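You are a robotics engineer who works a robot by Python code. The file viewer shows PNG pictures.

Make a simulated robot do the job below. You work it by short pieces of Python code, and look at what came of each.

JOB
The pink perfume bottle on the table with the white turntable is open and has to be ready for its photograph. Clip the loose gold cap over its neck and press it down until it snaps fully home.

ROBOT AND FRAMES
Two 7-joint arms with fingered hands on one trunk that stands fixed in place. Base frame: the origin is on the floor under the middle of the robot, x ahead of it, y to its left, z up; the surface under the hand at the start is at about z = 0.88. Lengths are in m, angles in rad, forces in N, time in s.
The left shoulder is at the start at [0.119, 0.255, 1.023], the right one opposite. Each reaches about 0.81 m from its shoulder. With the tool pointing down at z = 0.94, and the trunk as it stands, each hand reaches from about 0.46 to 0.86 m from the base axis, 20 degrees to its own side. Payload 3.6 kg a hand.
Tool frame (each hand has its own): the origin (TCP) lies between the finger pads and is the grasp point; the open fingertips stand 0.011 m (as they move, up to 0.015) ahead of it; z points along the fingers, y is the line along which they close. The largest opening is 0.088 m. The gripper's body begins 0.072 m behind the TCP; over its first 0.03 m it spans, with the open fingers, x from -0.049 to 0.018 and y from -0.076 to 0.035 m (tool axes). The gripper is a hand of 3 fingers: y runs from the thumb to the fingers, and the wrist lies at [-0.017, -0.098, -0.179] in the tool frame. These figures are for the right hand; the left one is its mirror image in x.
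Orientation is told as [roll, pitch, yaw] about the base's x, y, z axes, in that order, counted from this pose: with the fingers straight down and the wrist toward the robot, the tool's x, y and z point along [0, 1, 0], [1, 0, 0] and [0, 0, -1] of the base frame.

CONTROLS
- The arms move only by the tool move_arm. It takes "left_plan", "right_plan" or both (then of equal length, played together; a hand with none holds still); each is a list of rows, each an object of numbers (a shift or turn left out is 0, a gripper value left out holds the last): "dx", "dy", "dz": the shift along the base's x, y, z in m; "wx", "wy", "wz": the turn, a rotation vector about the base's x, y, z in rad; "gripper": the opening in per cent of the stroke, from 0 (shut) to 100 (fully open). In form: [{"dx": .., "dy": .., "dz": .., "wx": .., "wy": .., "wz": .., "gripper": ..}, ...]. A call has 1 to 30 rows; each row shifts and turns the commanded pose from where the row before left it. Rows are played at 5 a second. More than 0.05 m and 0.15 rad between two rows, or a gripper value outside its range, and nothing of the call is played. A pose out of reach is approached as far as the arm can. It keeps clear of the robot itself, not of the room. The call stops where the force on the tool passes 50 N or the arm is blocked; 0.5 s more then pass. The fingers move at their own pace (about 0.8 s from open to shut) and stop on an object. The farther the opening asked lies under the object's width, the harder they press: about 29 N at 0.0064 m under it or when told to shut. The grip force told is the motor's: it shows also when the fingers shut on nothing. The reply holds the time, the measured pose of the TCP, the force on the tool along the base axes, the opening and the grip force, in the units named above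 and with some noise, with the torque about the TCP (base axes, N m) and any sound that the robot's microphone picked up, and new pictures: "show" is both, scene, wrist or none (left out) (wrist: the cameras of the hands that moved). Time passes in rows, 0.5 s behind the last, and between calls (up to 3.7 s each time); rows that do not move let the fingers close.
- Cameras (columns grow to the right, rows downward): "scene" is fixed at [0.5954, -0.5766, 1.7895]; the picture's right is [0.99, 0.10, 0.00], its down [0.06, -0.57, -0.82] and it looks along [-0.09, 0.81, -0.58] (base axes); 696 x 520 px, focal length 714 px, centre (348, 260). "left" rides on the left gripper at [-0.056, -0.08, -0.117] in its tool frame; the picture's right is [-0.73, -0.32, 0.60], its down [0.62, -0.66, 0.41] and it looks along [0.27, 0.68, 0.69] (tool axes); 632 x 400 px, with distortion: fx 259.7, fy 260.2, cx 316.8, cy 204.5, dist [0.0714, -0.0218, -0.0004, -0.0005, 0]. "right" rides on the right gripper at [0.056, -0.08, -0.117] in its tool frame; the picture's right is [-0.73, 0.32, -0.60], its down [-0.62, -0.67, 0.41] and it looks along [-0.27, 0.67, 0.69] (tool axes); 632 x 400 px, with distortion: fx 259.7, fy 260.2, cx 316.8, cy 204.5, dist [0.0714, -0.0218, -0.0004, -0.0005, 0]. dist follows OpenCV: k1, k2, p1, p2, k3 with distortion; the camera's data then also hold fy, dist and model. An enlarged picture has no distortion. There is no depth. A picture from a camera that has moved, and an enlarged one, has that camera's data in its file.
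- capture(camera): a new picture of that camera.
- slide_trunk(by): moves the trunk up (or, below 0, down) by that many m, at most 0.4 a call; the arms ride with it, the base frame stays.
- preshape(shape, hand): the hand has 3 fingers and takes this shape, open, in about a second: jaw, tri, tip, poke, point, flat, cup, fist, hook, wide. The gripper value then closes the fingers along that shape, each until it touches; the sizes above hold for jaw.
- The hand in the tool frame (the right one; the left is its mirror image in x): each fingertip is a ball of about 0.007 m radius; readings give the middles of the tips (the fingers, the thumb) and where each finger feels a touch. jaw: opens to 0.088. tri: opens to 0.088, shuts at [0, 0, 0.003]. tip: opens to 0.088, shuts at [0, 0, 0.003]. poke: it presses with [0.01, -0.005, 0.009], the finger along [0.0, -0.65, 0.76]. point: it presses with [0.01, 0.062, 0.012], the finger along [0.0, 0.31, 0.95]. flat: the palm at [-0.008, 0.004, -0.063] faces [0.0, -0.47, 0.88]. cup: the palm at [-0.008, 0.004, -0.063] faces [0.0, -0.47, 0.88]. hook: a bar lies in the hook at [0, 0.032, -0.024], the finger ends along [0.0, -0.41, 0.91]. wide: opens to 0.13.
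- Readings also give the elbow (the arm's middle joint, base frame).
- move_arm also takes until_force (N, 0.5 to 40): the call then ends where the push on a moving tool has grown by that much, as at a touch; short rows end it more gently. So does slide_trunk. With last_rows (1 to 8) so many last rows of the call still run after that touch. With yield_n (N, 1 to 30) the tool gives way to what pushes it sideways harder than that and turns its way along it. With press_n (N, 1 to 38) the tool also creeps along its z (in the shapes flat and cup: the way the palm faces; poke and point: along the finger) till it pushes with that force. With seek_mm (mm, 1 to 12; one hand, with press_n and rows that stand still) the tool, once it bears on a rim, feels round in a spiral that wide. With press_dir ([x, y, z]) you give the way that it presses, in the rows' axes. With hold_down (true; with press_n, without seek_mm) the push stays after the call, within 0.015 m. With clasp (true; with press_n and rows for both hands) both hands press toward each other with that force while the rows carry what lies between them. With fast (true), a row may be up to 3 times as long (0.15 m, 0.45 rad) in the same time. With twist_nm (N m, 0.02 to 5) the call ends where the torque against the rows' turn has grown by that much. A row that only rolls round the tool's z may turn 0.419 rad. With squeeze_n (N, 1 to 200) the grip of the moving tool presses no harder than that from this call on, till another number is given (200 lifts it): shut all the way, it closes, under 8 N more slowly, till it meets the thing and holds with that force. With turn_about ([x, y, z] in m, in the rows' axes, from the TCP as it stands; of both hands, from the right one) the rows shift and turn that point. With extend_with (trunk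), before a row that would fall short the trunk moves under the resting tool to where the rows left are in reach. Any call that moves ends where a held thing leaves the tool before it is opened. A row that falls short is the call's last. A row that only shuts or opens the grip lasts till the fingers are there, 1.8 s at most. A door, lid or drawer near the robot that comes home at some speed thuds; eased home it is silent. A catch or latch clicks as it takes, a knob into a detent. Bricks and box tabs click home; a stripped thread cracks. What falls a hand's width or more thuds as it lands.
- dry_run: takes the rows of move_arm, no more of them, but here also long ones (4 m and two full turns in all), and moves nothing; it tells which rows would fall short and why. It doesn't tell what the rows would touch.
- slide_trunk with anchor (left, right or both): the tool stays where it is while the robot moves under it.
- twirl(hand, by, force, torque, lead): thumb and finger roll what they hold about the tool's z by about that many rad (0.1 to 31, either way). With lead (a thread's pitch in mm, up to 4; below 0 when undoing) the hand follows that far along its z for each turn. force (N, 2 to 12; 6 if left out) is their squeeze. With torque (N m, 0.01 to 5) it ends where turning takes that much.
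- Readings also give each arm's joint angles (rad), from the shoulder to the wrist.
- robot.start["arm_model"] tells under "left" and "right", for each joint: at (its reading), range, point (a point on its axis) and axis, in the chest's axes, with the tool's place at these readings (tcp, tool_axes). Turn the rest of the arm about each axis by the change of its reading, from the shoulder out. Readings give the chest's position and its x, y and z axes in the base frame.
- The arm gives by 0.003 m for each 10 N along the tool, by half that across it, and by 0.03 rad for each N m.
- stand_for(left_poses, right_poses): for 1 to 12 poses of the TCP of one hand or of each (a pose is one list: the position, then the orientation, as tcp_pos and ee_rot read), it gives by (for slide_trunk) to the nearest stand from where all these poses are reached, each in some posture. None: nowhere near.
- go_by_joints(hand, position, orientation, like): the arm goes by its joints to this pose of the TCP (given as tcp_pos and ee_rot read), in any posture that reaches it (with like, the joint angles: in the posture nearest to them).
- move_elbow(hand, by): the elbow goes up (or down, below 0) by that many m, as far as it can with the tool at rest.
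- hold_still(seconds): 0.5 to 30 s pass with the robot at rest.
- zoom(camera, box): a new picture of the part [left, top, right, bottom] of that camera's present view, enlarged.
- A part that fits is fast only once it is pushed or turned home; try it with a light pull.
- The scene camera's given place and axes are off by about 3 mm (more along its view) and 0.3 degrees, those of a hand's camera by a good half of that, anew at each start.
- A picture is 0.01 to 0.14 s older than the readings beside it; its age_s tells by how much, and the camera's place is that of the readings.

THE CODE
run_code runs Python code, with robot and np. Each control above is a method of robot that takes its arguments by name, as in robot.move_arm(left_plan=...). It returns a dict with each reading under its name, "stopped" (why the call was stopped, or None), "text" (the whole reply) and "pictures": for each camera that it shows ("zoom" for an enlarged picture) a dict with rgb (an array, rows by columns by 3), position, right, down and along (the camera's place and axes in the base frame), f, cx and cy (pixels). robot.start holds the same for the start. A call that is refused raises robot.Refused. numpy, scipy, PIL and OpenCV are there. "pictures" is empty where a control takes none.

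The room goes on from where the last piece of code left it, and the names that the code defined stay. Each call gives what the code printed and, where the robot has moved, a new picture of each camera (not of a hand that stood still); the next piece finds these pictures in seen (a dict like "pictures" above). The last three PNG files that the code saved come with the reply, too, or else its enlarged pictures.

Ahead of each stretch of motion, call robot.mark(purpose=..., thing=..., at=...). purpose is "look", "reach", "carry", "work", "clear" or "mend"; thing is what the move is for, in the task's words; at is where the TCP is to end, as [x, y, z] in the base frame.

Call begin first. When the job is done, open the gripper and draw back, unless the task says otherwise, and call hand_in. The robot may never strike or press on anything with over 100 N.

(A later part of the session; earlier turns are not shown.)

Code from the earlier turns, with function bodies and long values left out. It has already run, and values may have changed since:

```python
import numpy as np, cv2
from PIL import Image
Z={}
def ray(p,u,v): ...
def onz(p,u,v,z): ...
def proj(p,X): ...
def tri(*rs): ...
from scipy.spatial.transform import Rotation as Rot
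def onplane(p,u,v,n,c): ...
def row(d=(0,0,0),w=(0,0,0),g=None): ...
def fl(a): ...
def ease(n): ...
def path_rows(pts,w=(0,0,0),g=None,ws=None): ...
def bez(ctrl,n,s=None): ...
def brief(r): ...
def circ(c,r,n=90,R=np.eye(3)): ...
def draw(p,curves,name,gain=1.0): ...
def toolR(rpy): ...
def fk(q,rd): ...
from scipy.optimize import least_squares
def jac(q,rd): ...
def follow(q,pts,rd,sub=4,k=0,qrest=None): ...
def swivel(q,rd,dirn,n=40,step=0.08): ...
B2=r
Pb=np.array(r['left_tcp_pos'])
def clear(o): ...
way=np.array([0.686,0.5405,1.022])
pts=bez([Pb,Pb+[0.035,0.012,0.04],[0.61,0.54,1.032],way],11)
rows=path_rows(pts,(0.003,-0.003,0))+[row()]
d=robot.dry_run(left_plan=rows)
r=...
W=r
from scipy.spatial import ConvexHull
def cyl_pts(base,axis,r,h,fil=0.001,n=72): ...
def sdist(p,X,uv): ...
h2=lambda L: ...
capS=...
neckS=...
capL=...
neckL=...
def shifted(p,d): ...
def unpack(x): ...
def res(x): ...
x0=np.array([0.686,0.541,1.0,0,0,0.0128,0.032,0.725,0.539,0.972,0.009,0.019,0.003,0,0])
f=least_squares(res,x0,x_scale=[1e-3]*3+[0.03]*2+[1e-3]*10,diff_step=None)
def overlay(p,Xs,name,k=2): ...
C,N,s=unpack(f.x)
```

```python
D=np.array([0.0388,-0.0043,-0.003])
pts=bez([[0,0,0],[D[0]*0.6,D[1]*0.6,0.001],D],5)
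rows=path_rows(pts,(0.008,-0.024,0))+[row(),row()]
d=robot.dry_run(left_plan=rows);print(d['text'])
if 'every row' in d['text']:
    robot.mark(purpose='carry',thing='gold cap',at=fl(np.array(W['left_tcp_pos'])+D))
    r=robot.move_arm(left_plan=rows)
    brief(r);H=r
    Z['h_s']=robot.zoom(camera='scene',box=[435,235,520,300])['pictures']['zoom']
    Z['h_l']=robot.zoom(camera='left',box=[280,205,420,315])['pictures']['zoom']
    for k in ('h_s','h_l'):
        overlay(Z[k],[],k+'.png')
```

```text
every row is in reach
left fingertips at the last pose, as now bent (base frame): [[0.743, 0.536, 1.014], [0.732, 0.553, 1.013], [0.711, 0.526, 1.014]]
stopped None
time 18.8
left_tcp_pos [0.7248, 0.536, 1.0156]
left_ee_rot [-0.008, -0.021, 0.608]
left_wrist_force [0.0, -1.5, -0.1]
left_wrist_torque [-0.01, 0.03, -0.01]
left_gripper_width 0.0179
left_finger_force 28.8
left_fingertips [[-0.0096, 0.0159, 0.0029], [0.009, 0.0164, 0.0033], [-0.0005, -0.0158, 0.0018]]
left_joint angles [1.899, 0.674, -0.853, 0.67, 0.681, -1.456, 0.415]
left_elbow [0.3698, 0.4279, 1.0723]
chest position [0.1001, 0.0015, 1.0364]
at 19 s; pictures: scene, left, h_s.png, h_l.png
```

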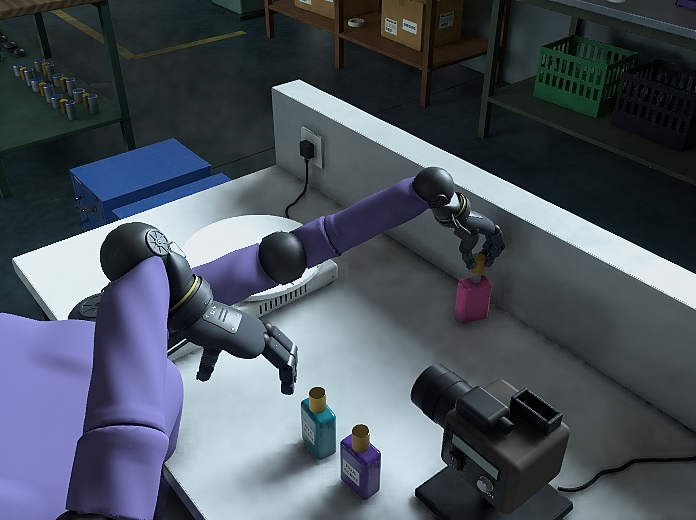

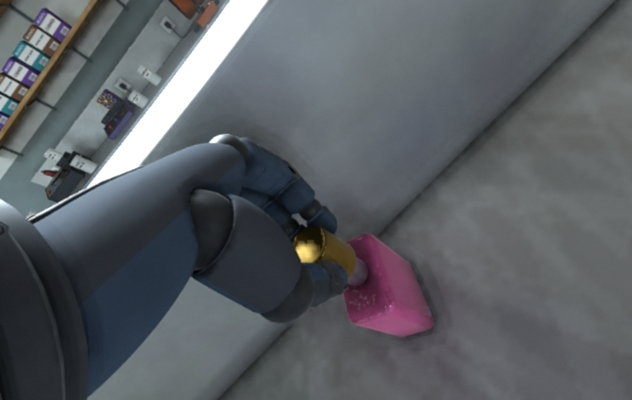

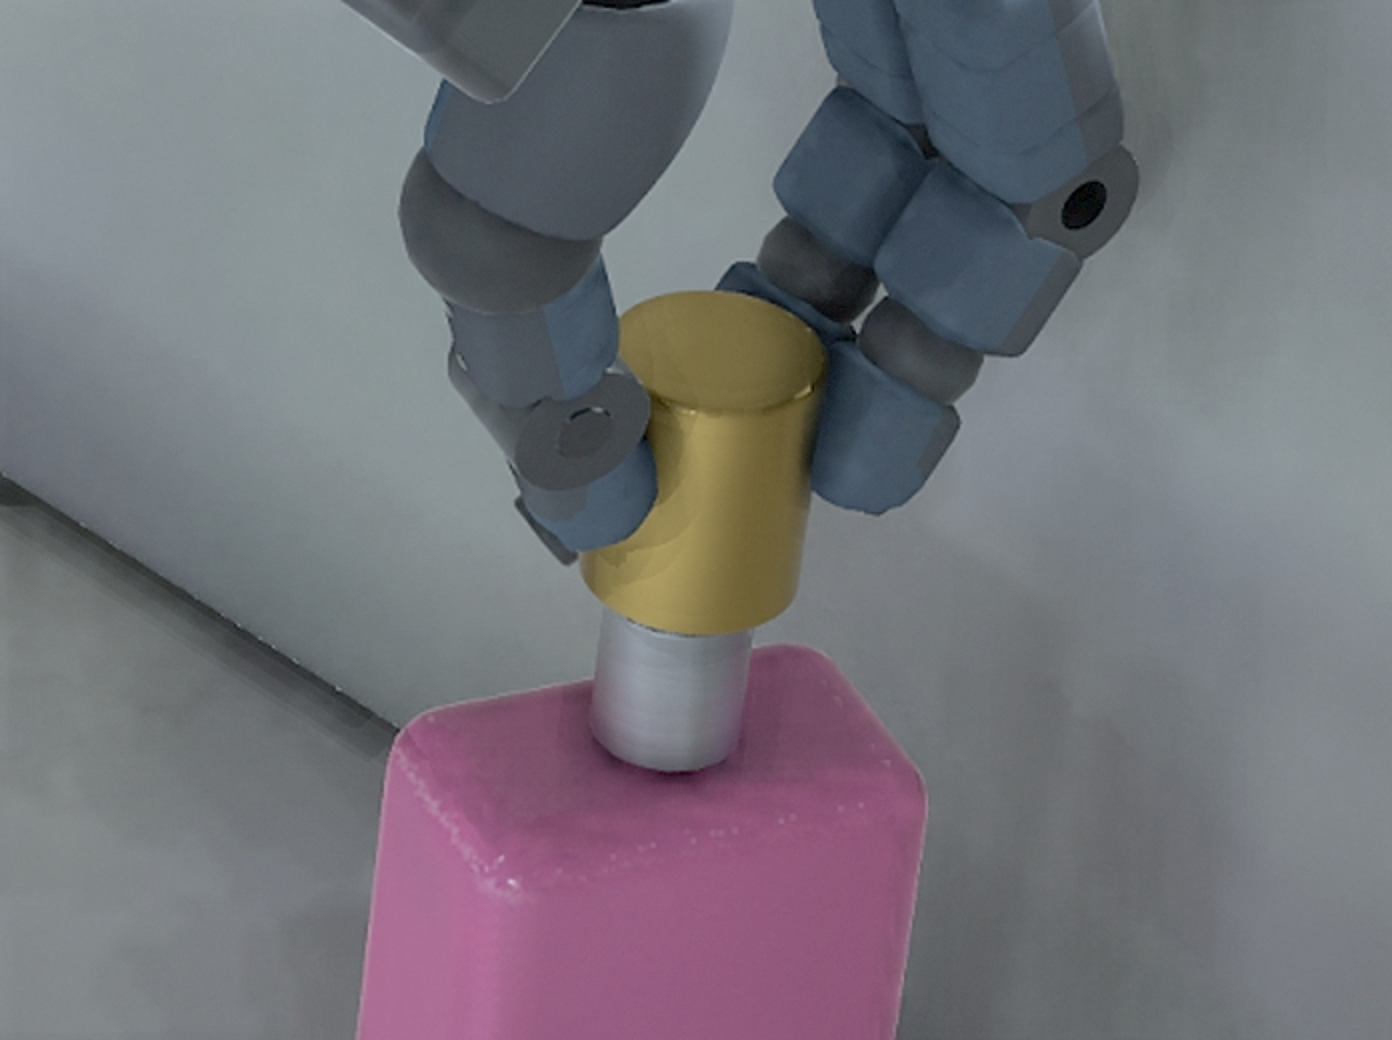

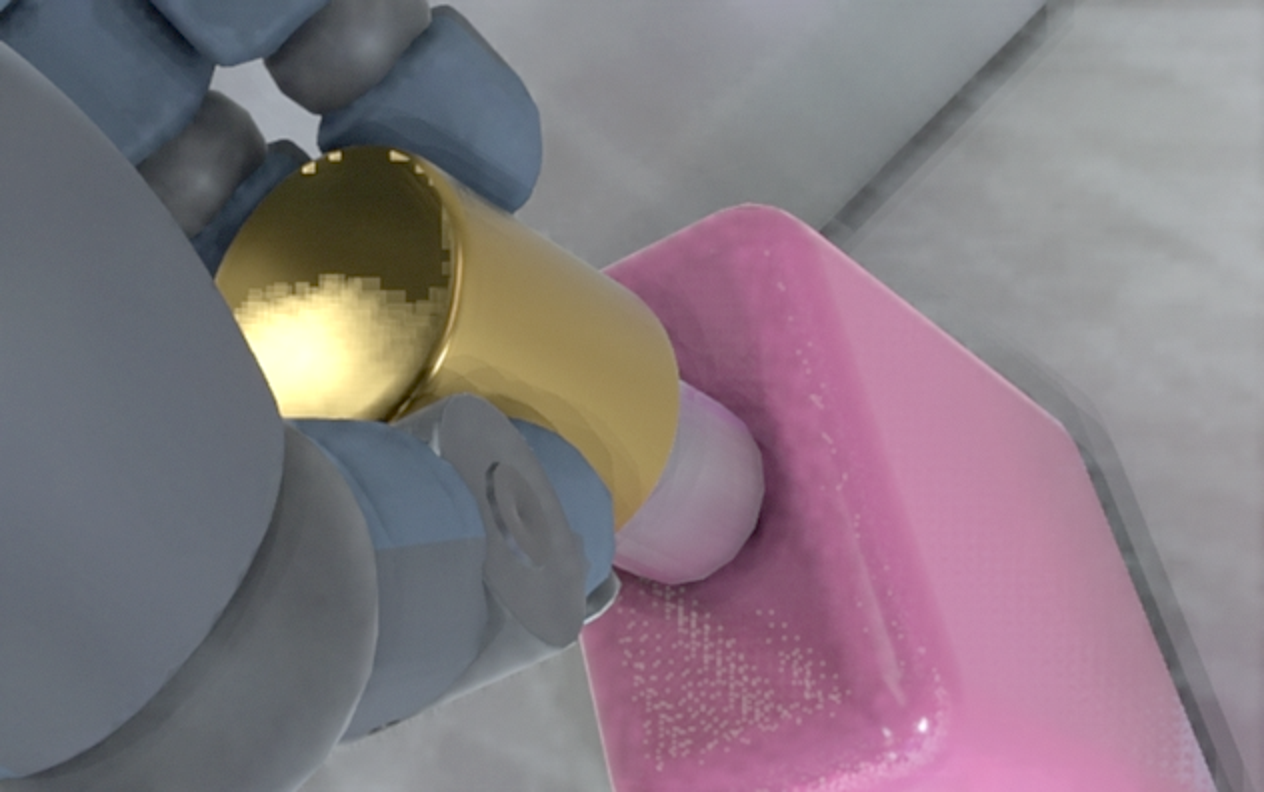

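```python
capS2=h2([(621,318),(655,299),(705,290),(755,298),(795,316),(820,342),(827,362),(807,510),(801,570),(793,597),(765,620),(735,630),(700,634),(655,627),(615,611),(590,589),(581,562)])
neckS2=h2([(752,650),(743,720),(730,752),(700,768),(670,771),(630,763),(600,742),(592,715),(598,650),(603,615)])
capL2=h2([(218,275),(250,219),(290,177),(330,153),(370,146),(410,154),(470,189),(550,241),(630,291),(660,321),(677,366),(678,406),(668,451),(645,496),(620,527)])
neckL2=h2([(683,381),(715,401),(742,421),(759,452),(764,485),(757,522),(735,555),(705,578),(675,584),(645,579),(618,567)])
fx=f.x.copy()
def unpack2(x):
    return cyl_pts(x[0:3],[x[3],x[4],1],fx[5],fx[6],0.0015),cyl_pts(x[5:8],[0,0,1],fx[10],fx[11],0.001),shifted(Z['h_s'],x[8:11])
def res2(x):
    C,N,s=unpack2(x)
    return np.r_[sdist(s,C,capS2),sdist(s,N,neckS2),sdist(Z['h_l'],C,capL2),sdist(Z['h_l'],N,neckL2),(x[8:11]-fx[12:15])/0.003]
f2=least_squares(res2,np.r_[0.727,0.54,0.995,0,0,fx[7:10],fx[12:15]],x_scale=[1e-3]*3+[0.03]*2+[1e-3]*6)
print(f2.x,np.sqrt(np.mean(f2.fun**2)))
print('rim->neck top',f2.x[5:8]+[0,0,fx[11]]-f2.x[0:3])
C,N,s=unpack2(f2.x)
overlay(s,[C,N],'o_s.png');overlay(Z['h_l'],[C,N],'o_l.png')
```

```text
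[ 0.7258  0.5396  0.9941 -0.005  -0.0152  0.7252  0.5396  0.9707  0.0015 -0.0012  0.0015] 0.5184679019168071
rim->neck top [-0.0006 -0.     -0.0029]
at 19 s; pictures: o_s.png, o_l.png
```

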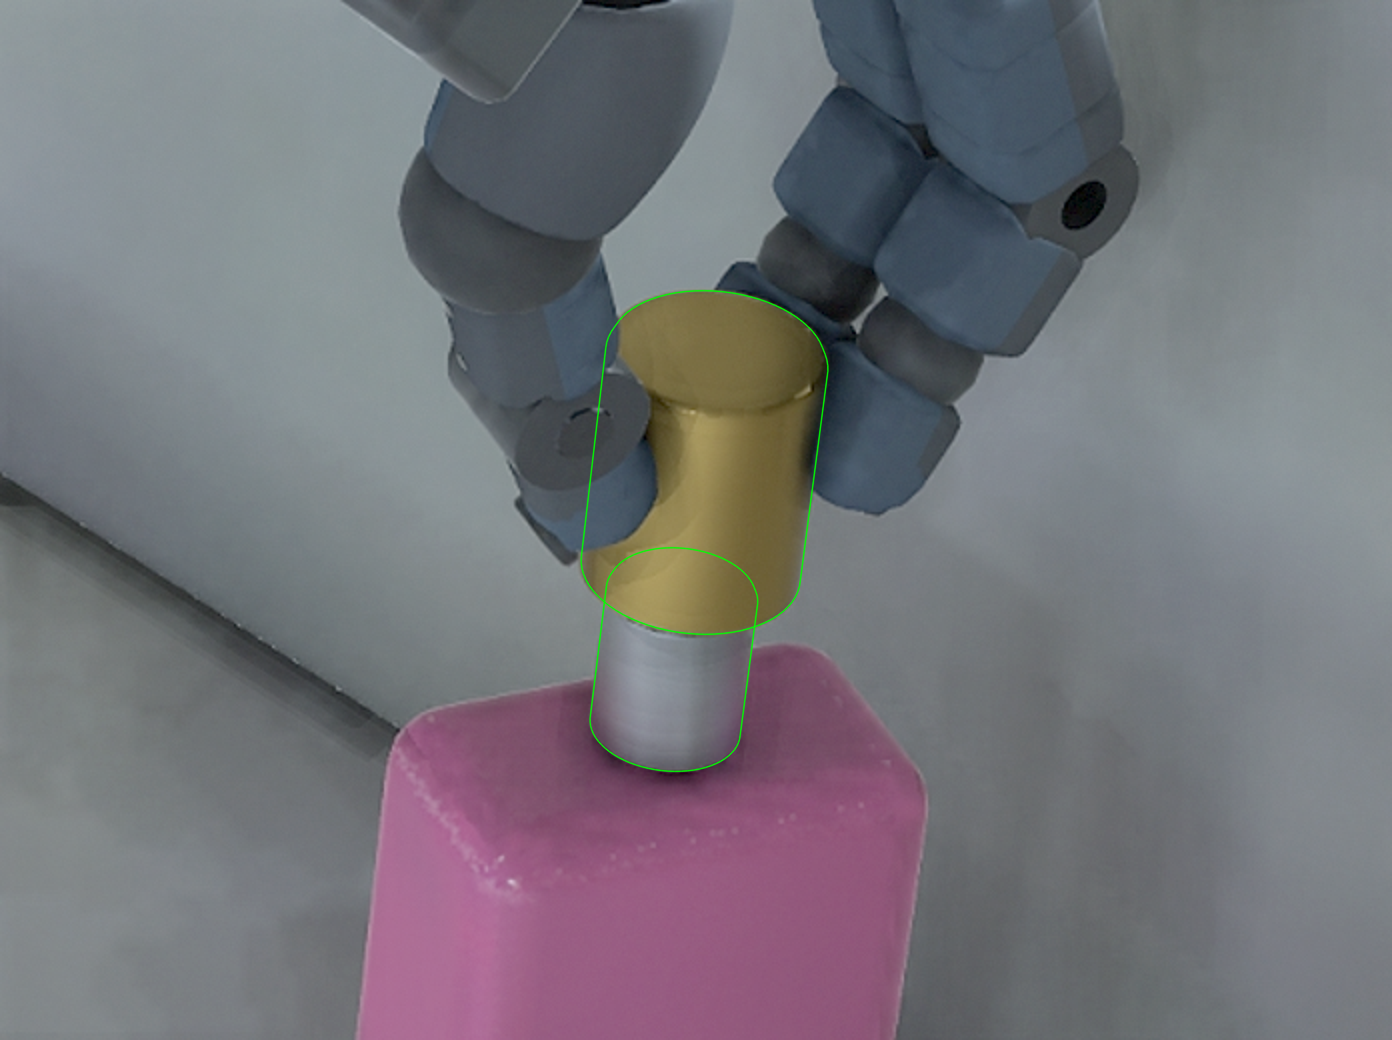

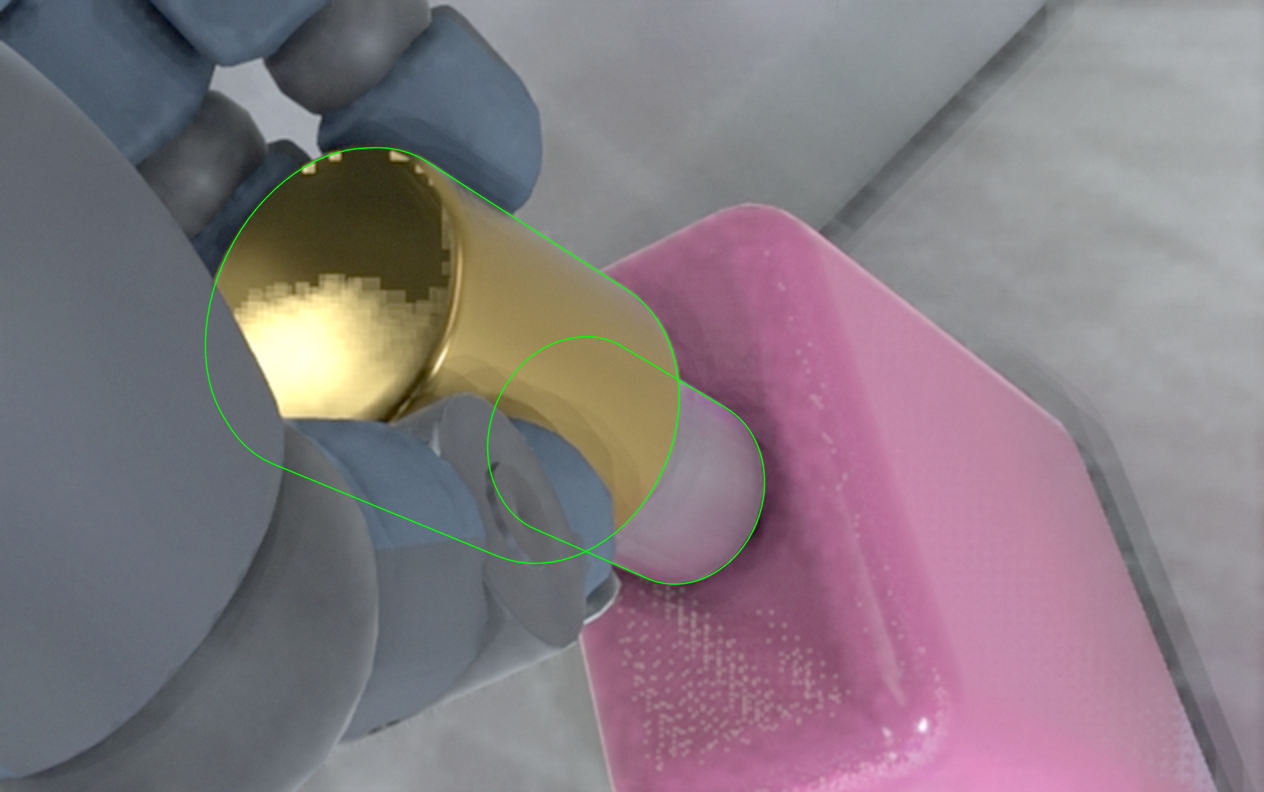

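```python
rows=[row((-0.0005,0,-0.001))]+[row((0,0,-0.002)) for i in range(12)]
robot.mark(purpose='carry',thing='gold cap onto the neck',at=[0.7243,0.536,0.993])
r=robot.move_arm(left_plan=rows,until_force=4)
print(r['text']);I1=r
Z['i_s']=robot.zoom(camera='scene',box=[435,245,520,310])['pictures']['zoom']
Z['i_l']=robot.zoom(camera='left',box=[280,205,420,315])['pictures']['zoom']
for k in ('i_s','i_l'):
    overlay(Z[k],[],k+'.png')
```

```text
time: 21.7
left_tcp_pos: [0.723, 0.5367, 0.9907]
left_ee_rot: [-0.008, -0.021, 0.608]
left_wrist_force: [0.9, 0.2, 0.2]
left_wrist_torque: [0.02, -0.01, 0.03]
left_gripper_width: 0.0178
left_finger_force: 28.8
left_shape: jaw
left_fingertips: [[-0.0096, 0.0159, 0.0029], [0.009, 0.0164, 0.0033], [-0.0005, -0.0158, 0.0018]]
left_touch: [[-0.0079, 0.0127, 0.0033], [0.0083, 0.013, 0.0033], [0.0007, -0.0117, 0.0025]]
left_joint angles: [1.82, 0.712, -0.838, 0.761, 0.689, -1.449, 0.457]
left_elbow: [0.3642, 0.4442, 1.0525]
right_tcp_pos: [0.4129, 0.022, 1.1868]
right_ee_rot: [-0.003, 0.002, -0.001]
right_wrist_force: [0.2, -0.6, -0.1]
right_wrist_torque: [0.01, 0.0, -0.01]
right_gripper_width: 0.0875
right_finger_force: 0.1
right_shape: jaw
right_fingertips: [[0.0096, 0.051, 0.0036], [-0.0105, 0.0508, 0.0027], [0.0001, -0.0508, 0.0011]]
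right_joint angles: [2.52, 0.089, -1.145, 1.571, -1.515, 2.002, -1.637]
right_elbow: [0.3467, -0.2581, 1.2446]
left joints allow a turn about the tool's z of: [0.524, -0.524]
trunk travel left (down, up): [-0.179, 0.578]
chest position: [0.1001, 0.0015, 1.0364]
chest axes: [[0.968, -0.0003, -0.2508], [0.0, 1.0, -0.0012], [0.2508, 0.0012, 0.968]]
stops so far: 1
at 22 s; pictures: scene, left, i_s.png, i_l.png
```

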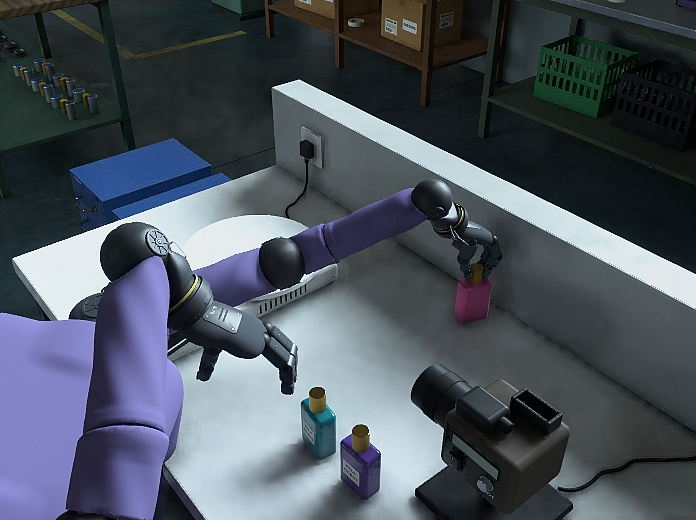

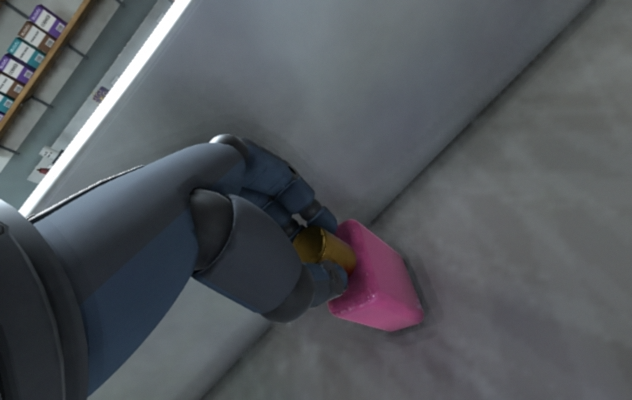

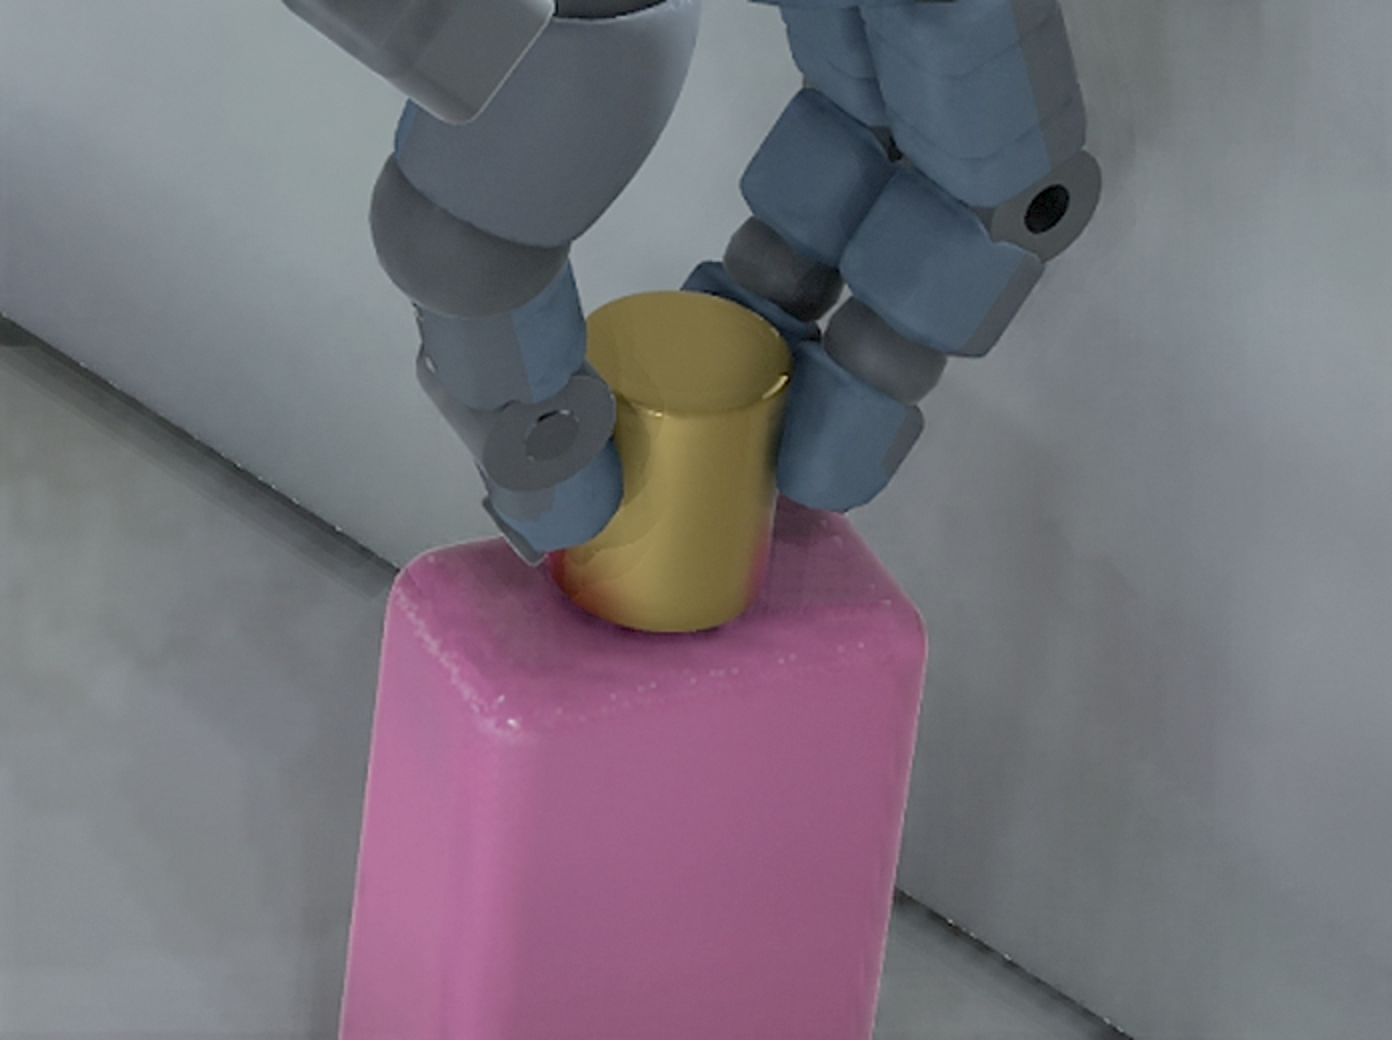

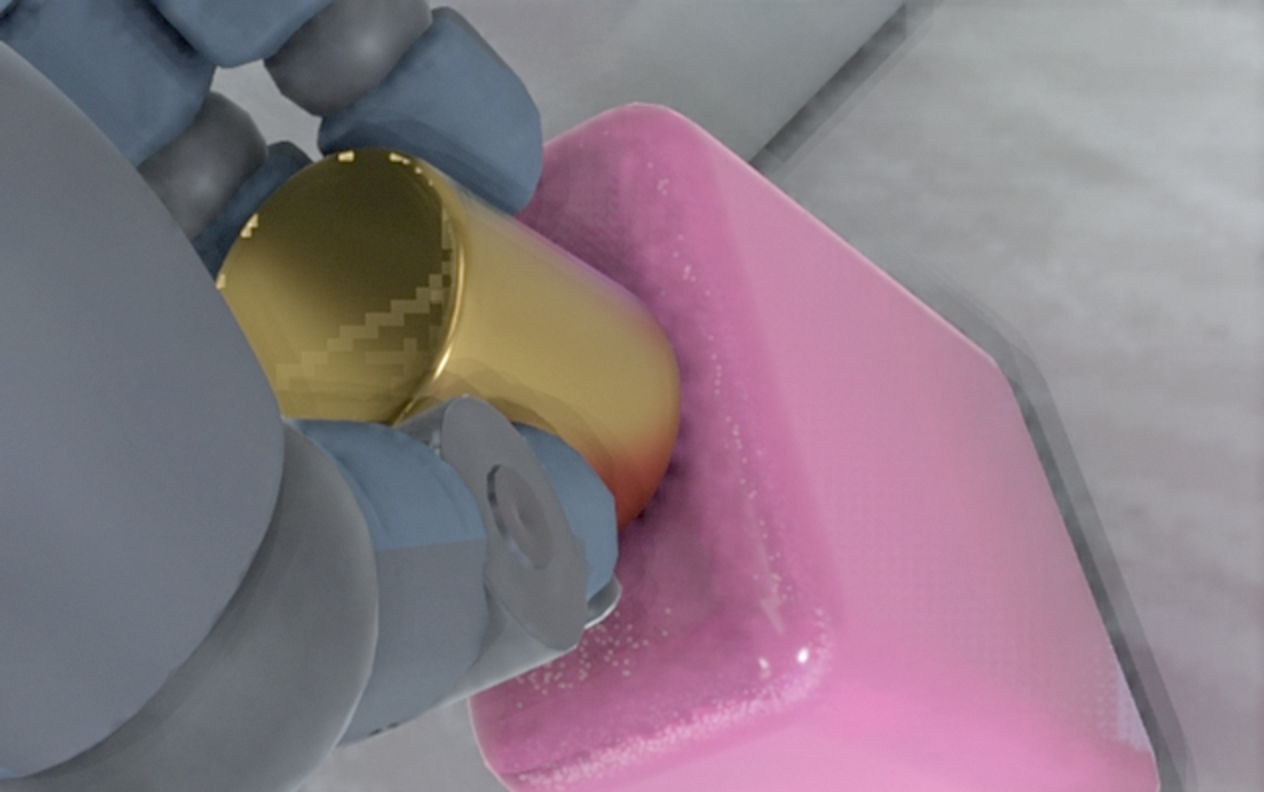

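```python
rows=[row((0.0004,0,-0.001))]+[row((0,0,-0.0012)) for i in range(10)]
robot.mark(purpose='work',thing='press the gold cap home',at=[0.7235,0.5367,0.987])
r=robot.move_arm(left_plan=rows,until_force=24)
print(r['text']);I2=r
Z['j_s']=robot.zoom(camera='scene',box=[435,245,520,310])['pictures']['zoom']
Z['j_l']=robot.zoom(camera='left',box=[280,205,420,315])['pictures']['zoom']
for k in ('j_s','j_l'):
    overlay(Z[k],[],k+'.png')
```

```text
time: 24.3
left_tcp_pos: [0.7241, 0.5353, 0.9898]
left_ee_rot: [-0.018, -0.037, 0.608]
left_wrist_force: [1.3, 2.6, 17.6]
left_wrist_torque: [0.03, -0.01, 0.01]
left_gripper_width: 0.0181
left_finger_force: 29.1
left_shape: jaw
left_fingertips: [[-0.0096, 0.0159, 0.0029], [0.009, 0.0164, 0.0033], [-0.0005, -0.0158, 0.0018]]
left_touch: [[-0.0084, 0.0118, 0.0016], [0.0078, 0.0128, 0.0033], [0.0008, -0.0109, 0.002]]
left_joint angles: [1.822, 0.73, -0.885, 0.778, 0.728, -1.421, 0.483]
left_elbow: [0.3616, 0.444, 1.0491]
right_tcp_pos: [0.4121, 0.0197, 1.1876]
right_ee_rot: [-0.003, 0.002, -0.001]
right_wrist_force: [-0.5, -0.3, 0.5]
right_wrist_torque: [-0.01, 0.0, -0.02]
right_gripper_width: 0.0875
right_finger_force: 0.0
right_shape: jaw
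right_fingertips: [[0.0096, 0.051, 0.0036], [-0.0105, 0.0508, 0.0027], [0.0001, -0.0508, 0.0011]]
right_joint angles: [2.519, 0.089, -1.147, 1.567, -1.517, 2.0, -1.641]
right_elbow: [0.3466, -0.2565, 1.2431]
left joints allow a turn about the tool's z of: [0.698, -0.524]
trunk travel left (down, up): [-0.179, 0.578]
chest position: [0.099, -0.0005, 1.0366]
chest axes: [[0.9684, 0.0, -0.2495], [0.0, 1.0, -0.0003], [0.2495, 0.0003, 0.9684]]
heard: snap
stops so far: 1
at 24 s; pictures: scene, j_s.png, j_l.png
```

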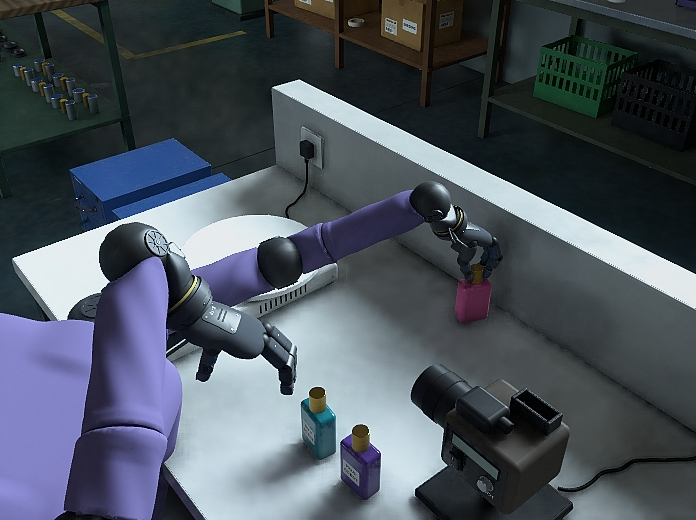

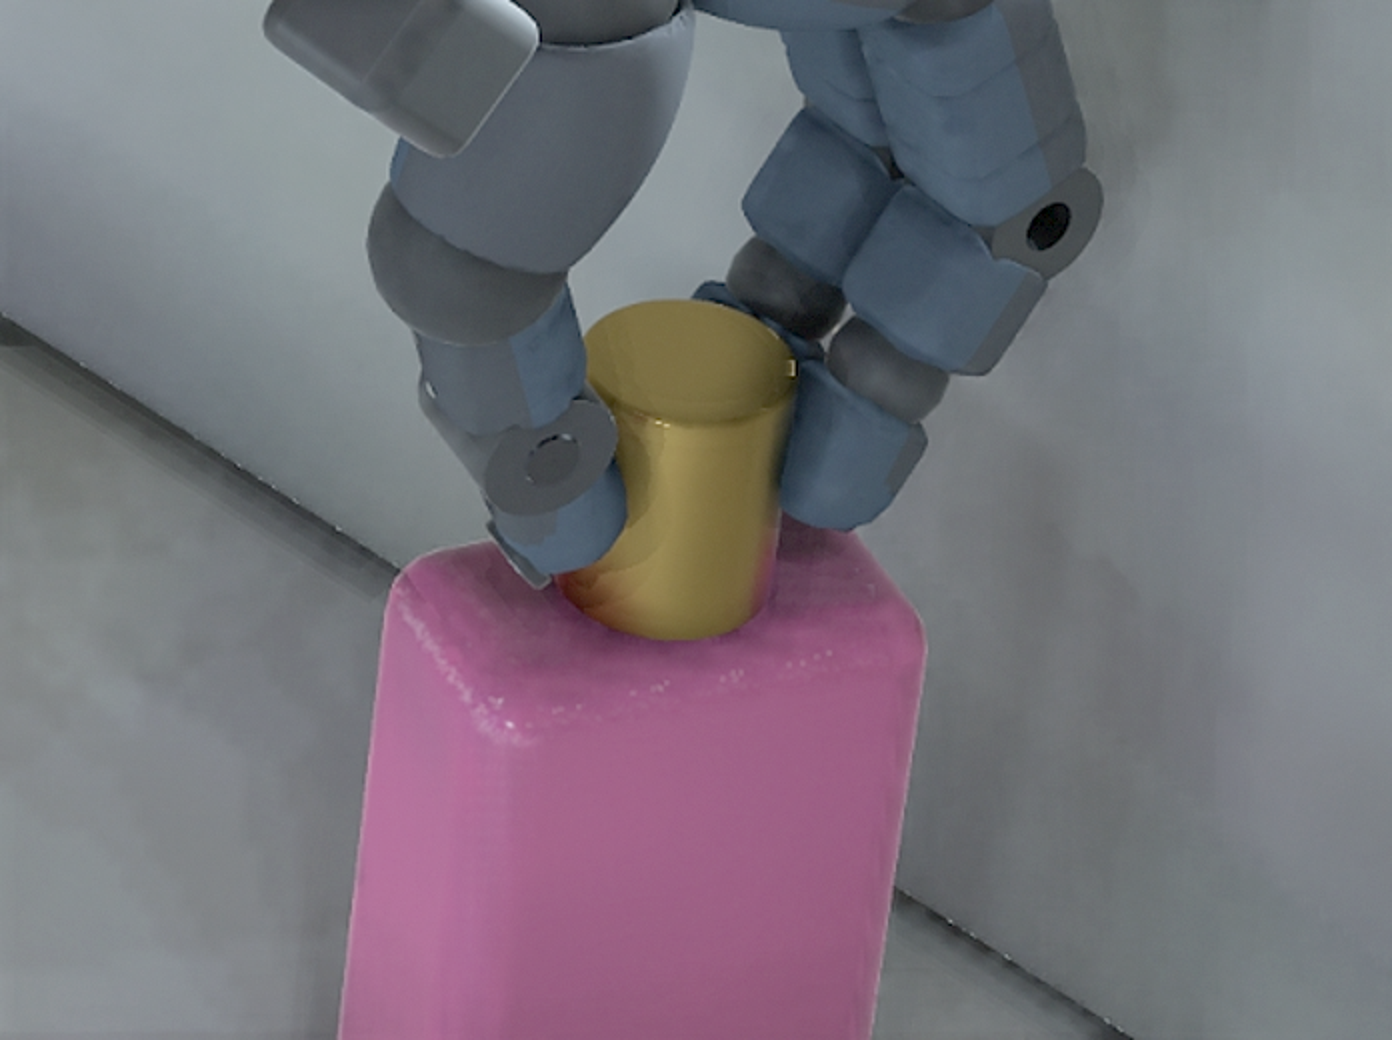

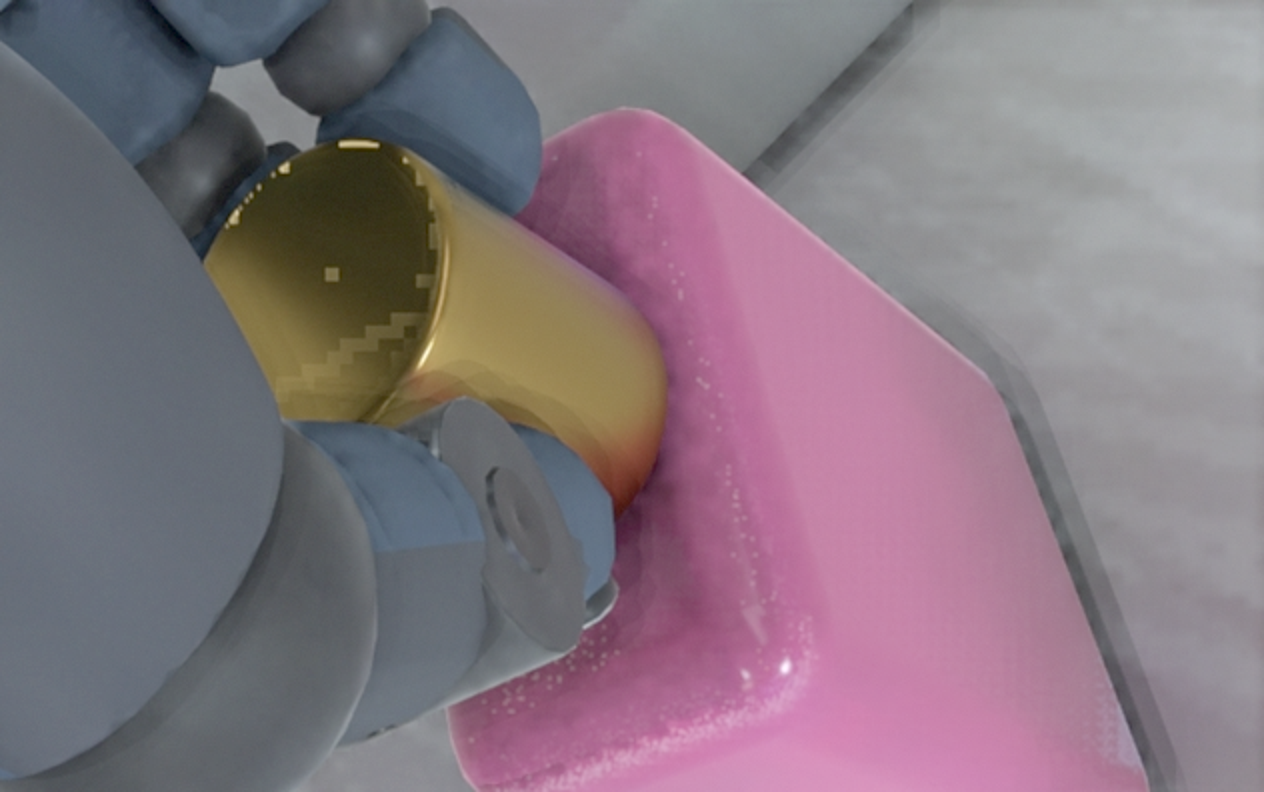

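```python
Z['k_p']=robot.zoom(camera='scene',box=[430,258,520,328])['pictures']['zoom']
Z['k_t']=robot.zoom(camera='scene',box=[270,383,375,463])['pictures']['zoom']
Z['k_u']=robot.zoom(camera='scene',box=[308,420,416,502])['pictures']['zoom']
for k in ('k_p','k_t','k_u'):
    overlay(Z[k],[],k+'.png')
```

```text
at 24 s; pictures: k_p.png, k_t.png, k_u.png
```

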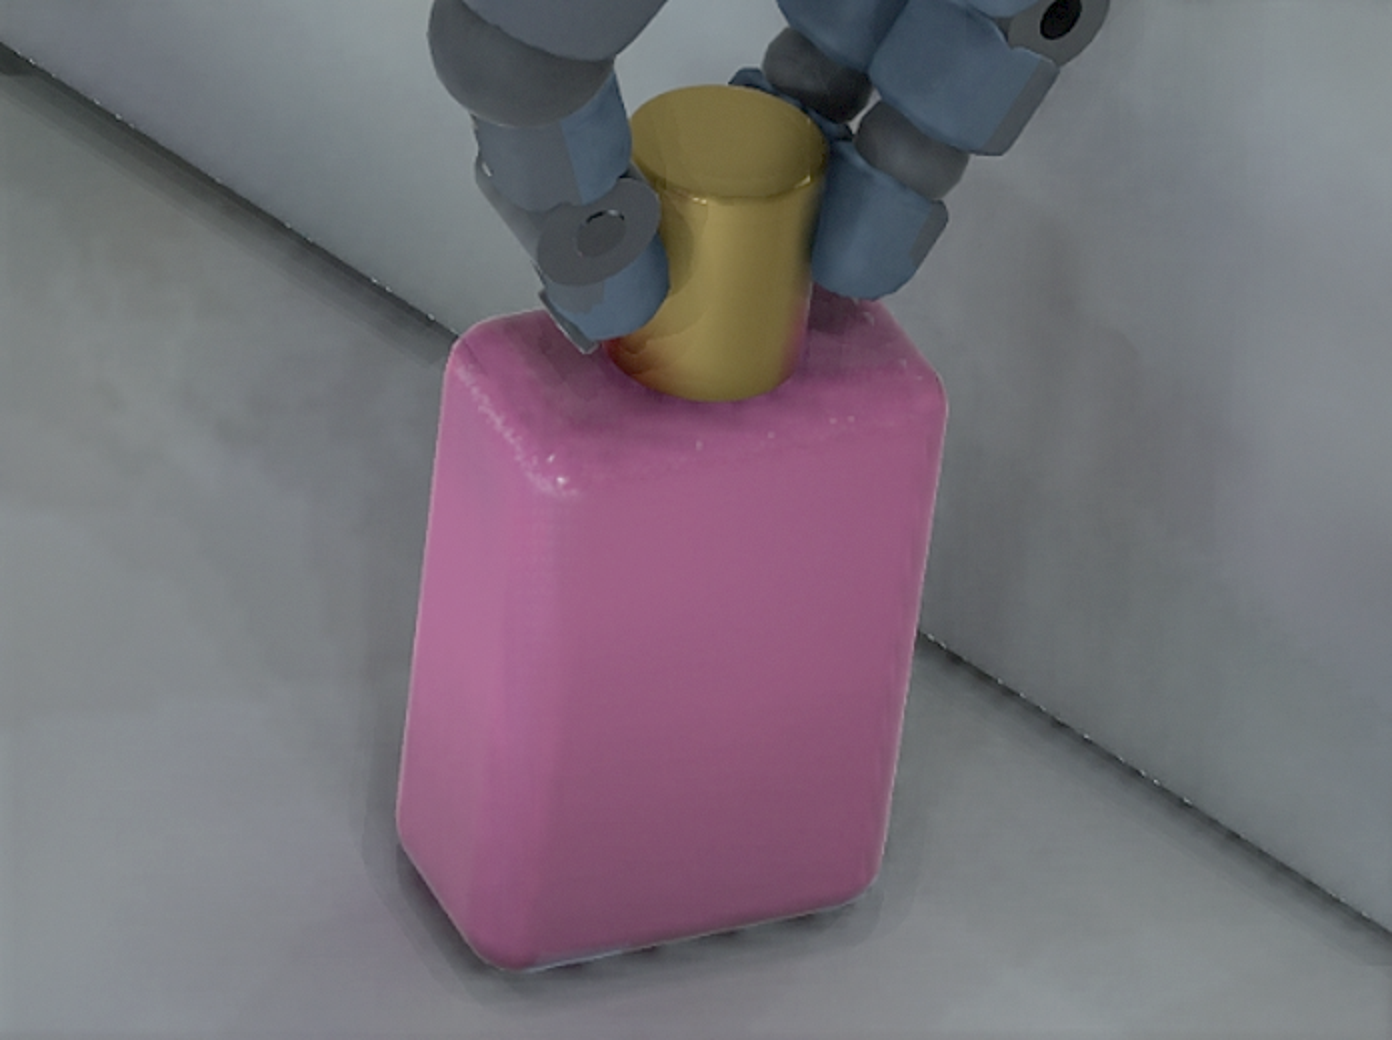

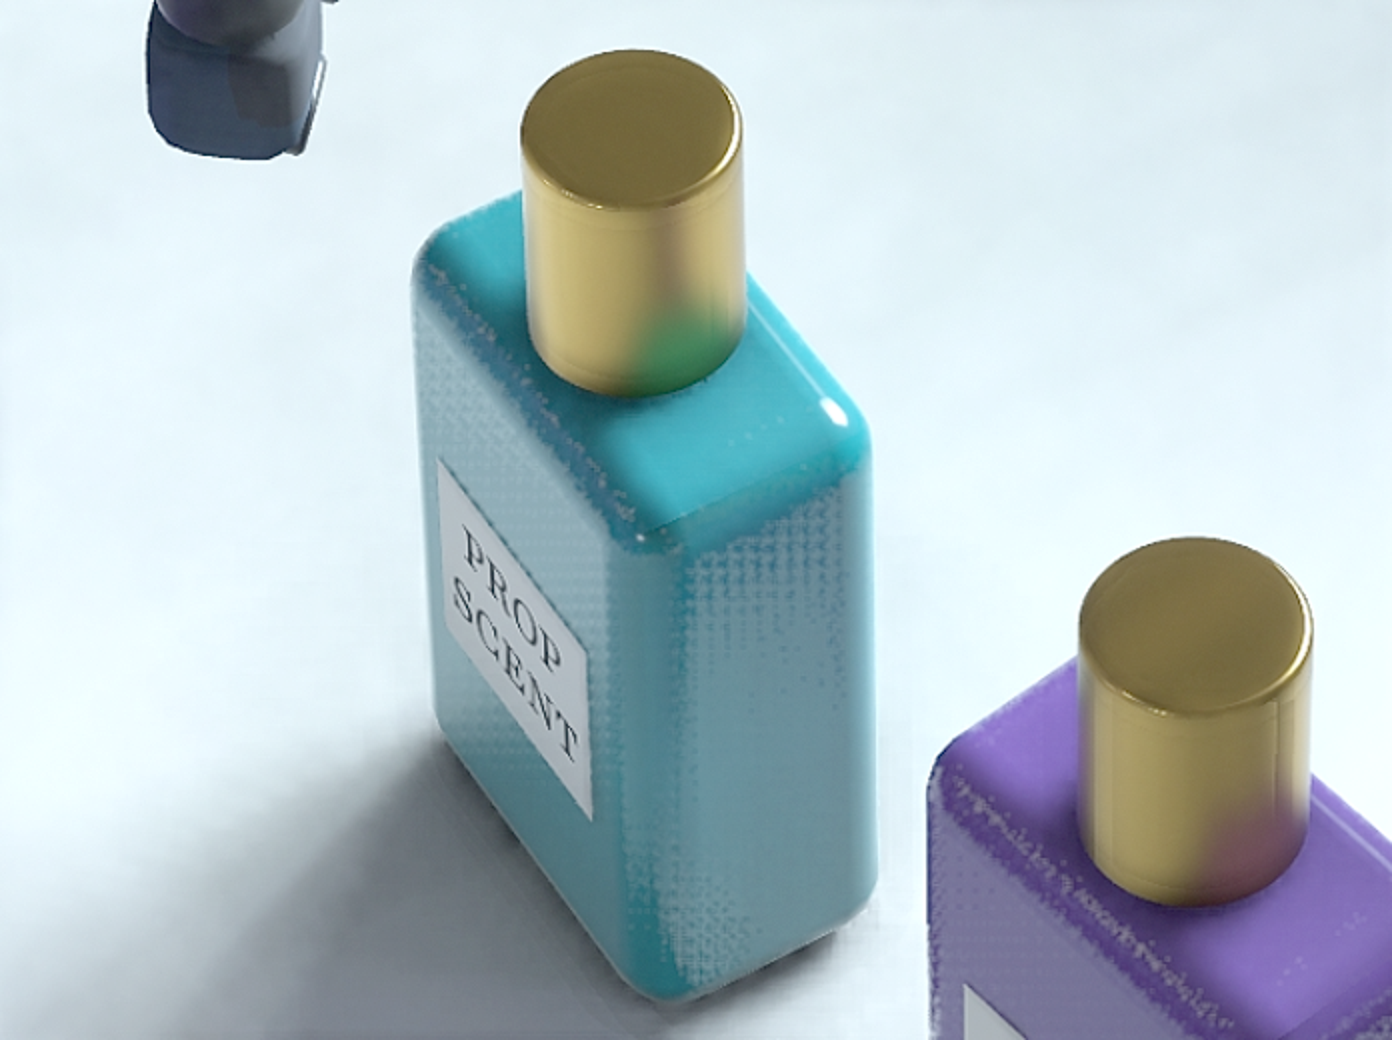

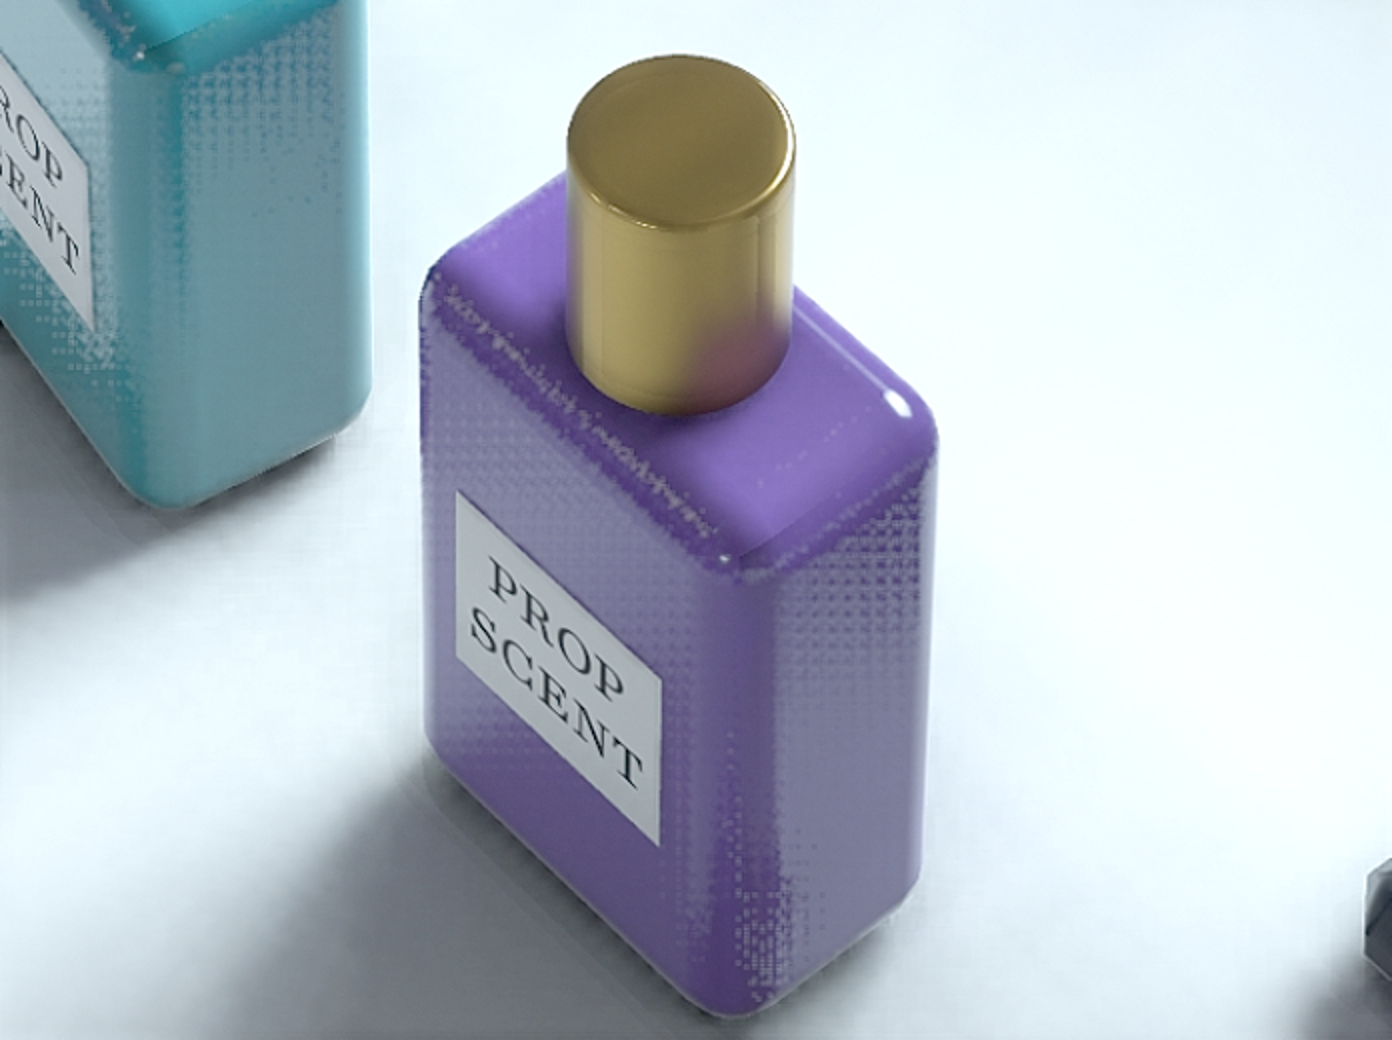

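```python
from scipy.spatial import ConvexHull
k=np.arange(300)+0.5;ph=np.arccos(1-2*k/300);th=np.pi*(1+5**0.5)*k
SPH=np.c_[np.cos(th)*np.sin(ph),np.sin(th)*np.sin(ph),np.cos(ph)]
def rbox(x,y,yaw,w,d,h,rr,z0=0.882):
    P=np.sign(SPH)*np.array([w/2-rr,d/2-rr,h/2-rr])+SPH*rr
    return P@Rot.from_euler('z',yaw).as_matrix().T+[x,y,z0+h/2]
data=dict(
 k_p=dict(b=[(545,308),(490,320),(462,335),(447,365),(430,520),(412,680),(398,825),(404,850),(440,903),(478,956),(515,970),(560,963),(700,935),(845,904),(872,888),(882,860),(915,640),(947,410),(941,375),(912,337),(882,303)],
          c=[(632,112),(665,92),(715,85),(760,92),(800,110),(824,135),(829,155),(810,290),(803,345),(790,375),(755,395),(715,401),(670,394),(630,377),(608,348)],x0=[0.7235,0.54,0.42]),
 k_t=dict(b=[(520,190),(445,224),(420,245),(411,280),(423,500),(436,715),(446,742),(530,855),(630,987),(665,1003),(700,992),(780,955),(858,917),(878,880),(875,650),(872,440),(860,405),(805,338),(750,274)],
          c=[(521,130),(540,83),(580,58),(632,49),(690,60),(728,88),(743,128),(746,240),(746,320),(730,358),(690,387),(640,397),(585,388),(545,362),(528,320),(524,230)],x0=[0.47,0.183,-0.98]),
 k_u=dict(b=[(565,173),(500,213),(442,252),(424,278),(419,305),(421,520),(424,735),(438,765),(560,875),(690,1000),(725,1018),(760,1008),(830,960),(900,908),(920,870),(929,650),(938,440),(925,402),(860,343),(797,287)],
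          c=[(567,140),(585,93),(625,64),(680,54),(735,66),(778,98),(796,145),(794,240),(792,325),(775,372),(735,404),(680,416),(625,405),(585,376),(567,330),(567,230)],x0=[0.542,0.116,-0.75]))
for kk,dd in data.items():
    p=Z[kk]
    def rs(x):
        return np.r_[sdist(p,rbox(*x[:7]),h2(dd['b'])),sdist(p,cyl_pts([x[0],x[1],0.882+x[7]],[0,0,1],x[8],x[9],0.0015),h2(dd['c']))]
    g=least_squares(rs,dd['x0']+[0.06,0.032,0.09,0.005,0.09,0.0129,0.032],x_scale=[1e-3,1e-3,0.03]+[1e-3]*7)
    print(kk,g.x,'gap mm',round((g.x[7]-g.x[5])*1000,2),'total',round(g.x[7]+g.x[9],4),'rms',np.sqrt(np.mean(g.fun**2)).round(2))
```

```text
k_p [0.723  0.5358 0.3998 0.0595 0.0348 0.0892 0.0071 0.0897 0.0128 0.0321] gap mm 0.55 total 0.1218 rms 0.59
k_t [ 0.469   0.1827 -0.9045  0.0582  0.0353  0.0893  0.0067  0.0899  0.013   0.0321] gap mm 0.6 total 0.122 rms 0.49
k_u [ 0.5409  0.1148 -0.7482  0.0593  0.0356  0.0894  0.0075  0.0899  0.0129  0.0321] gap mm 0.52 total 0.1221 rms 0.59
at 24 s; pictures: none, as the robot has not moved
```

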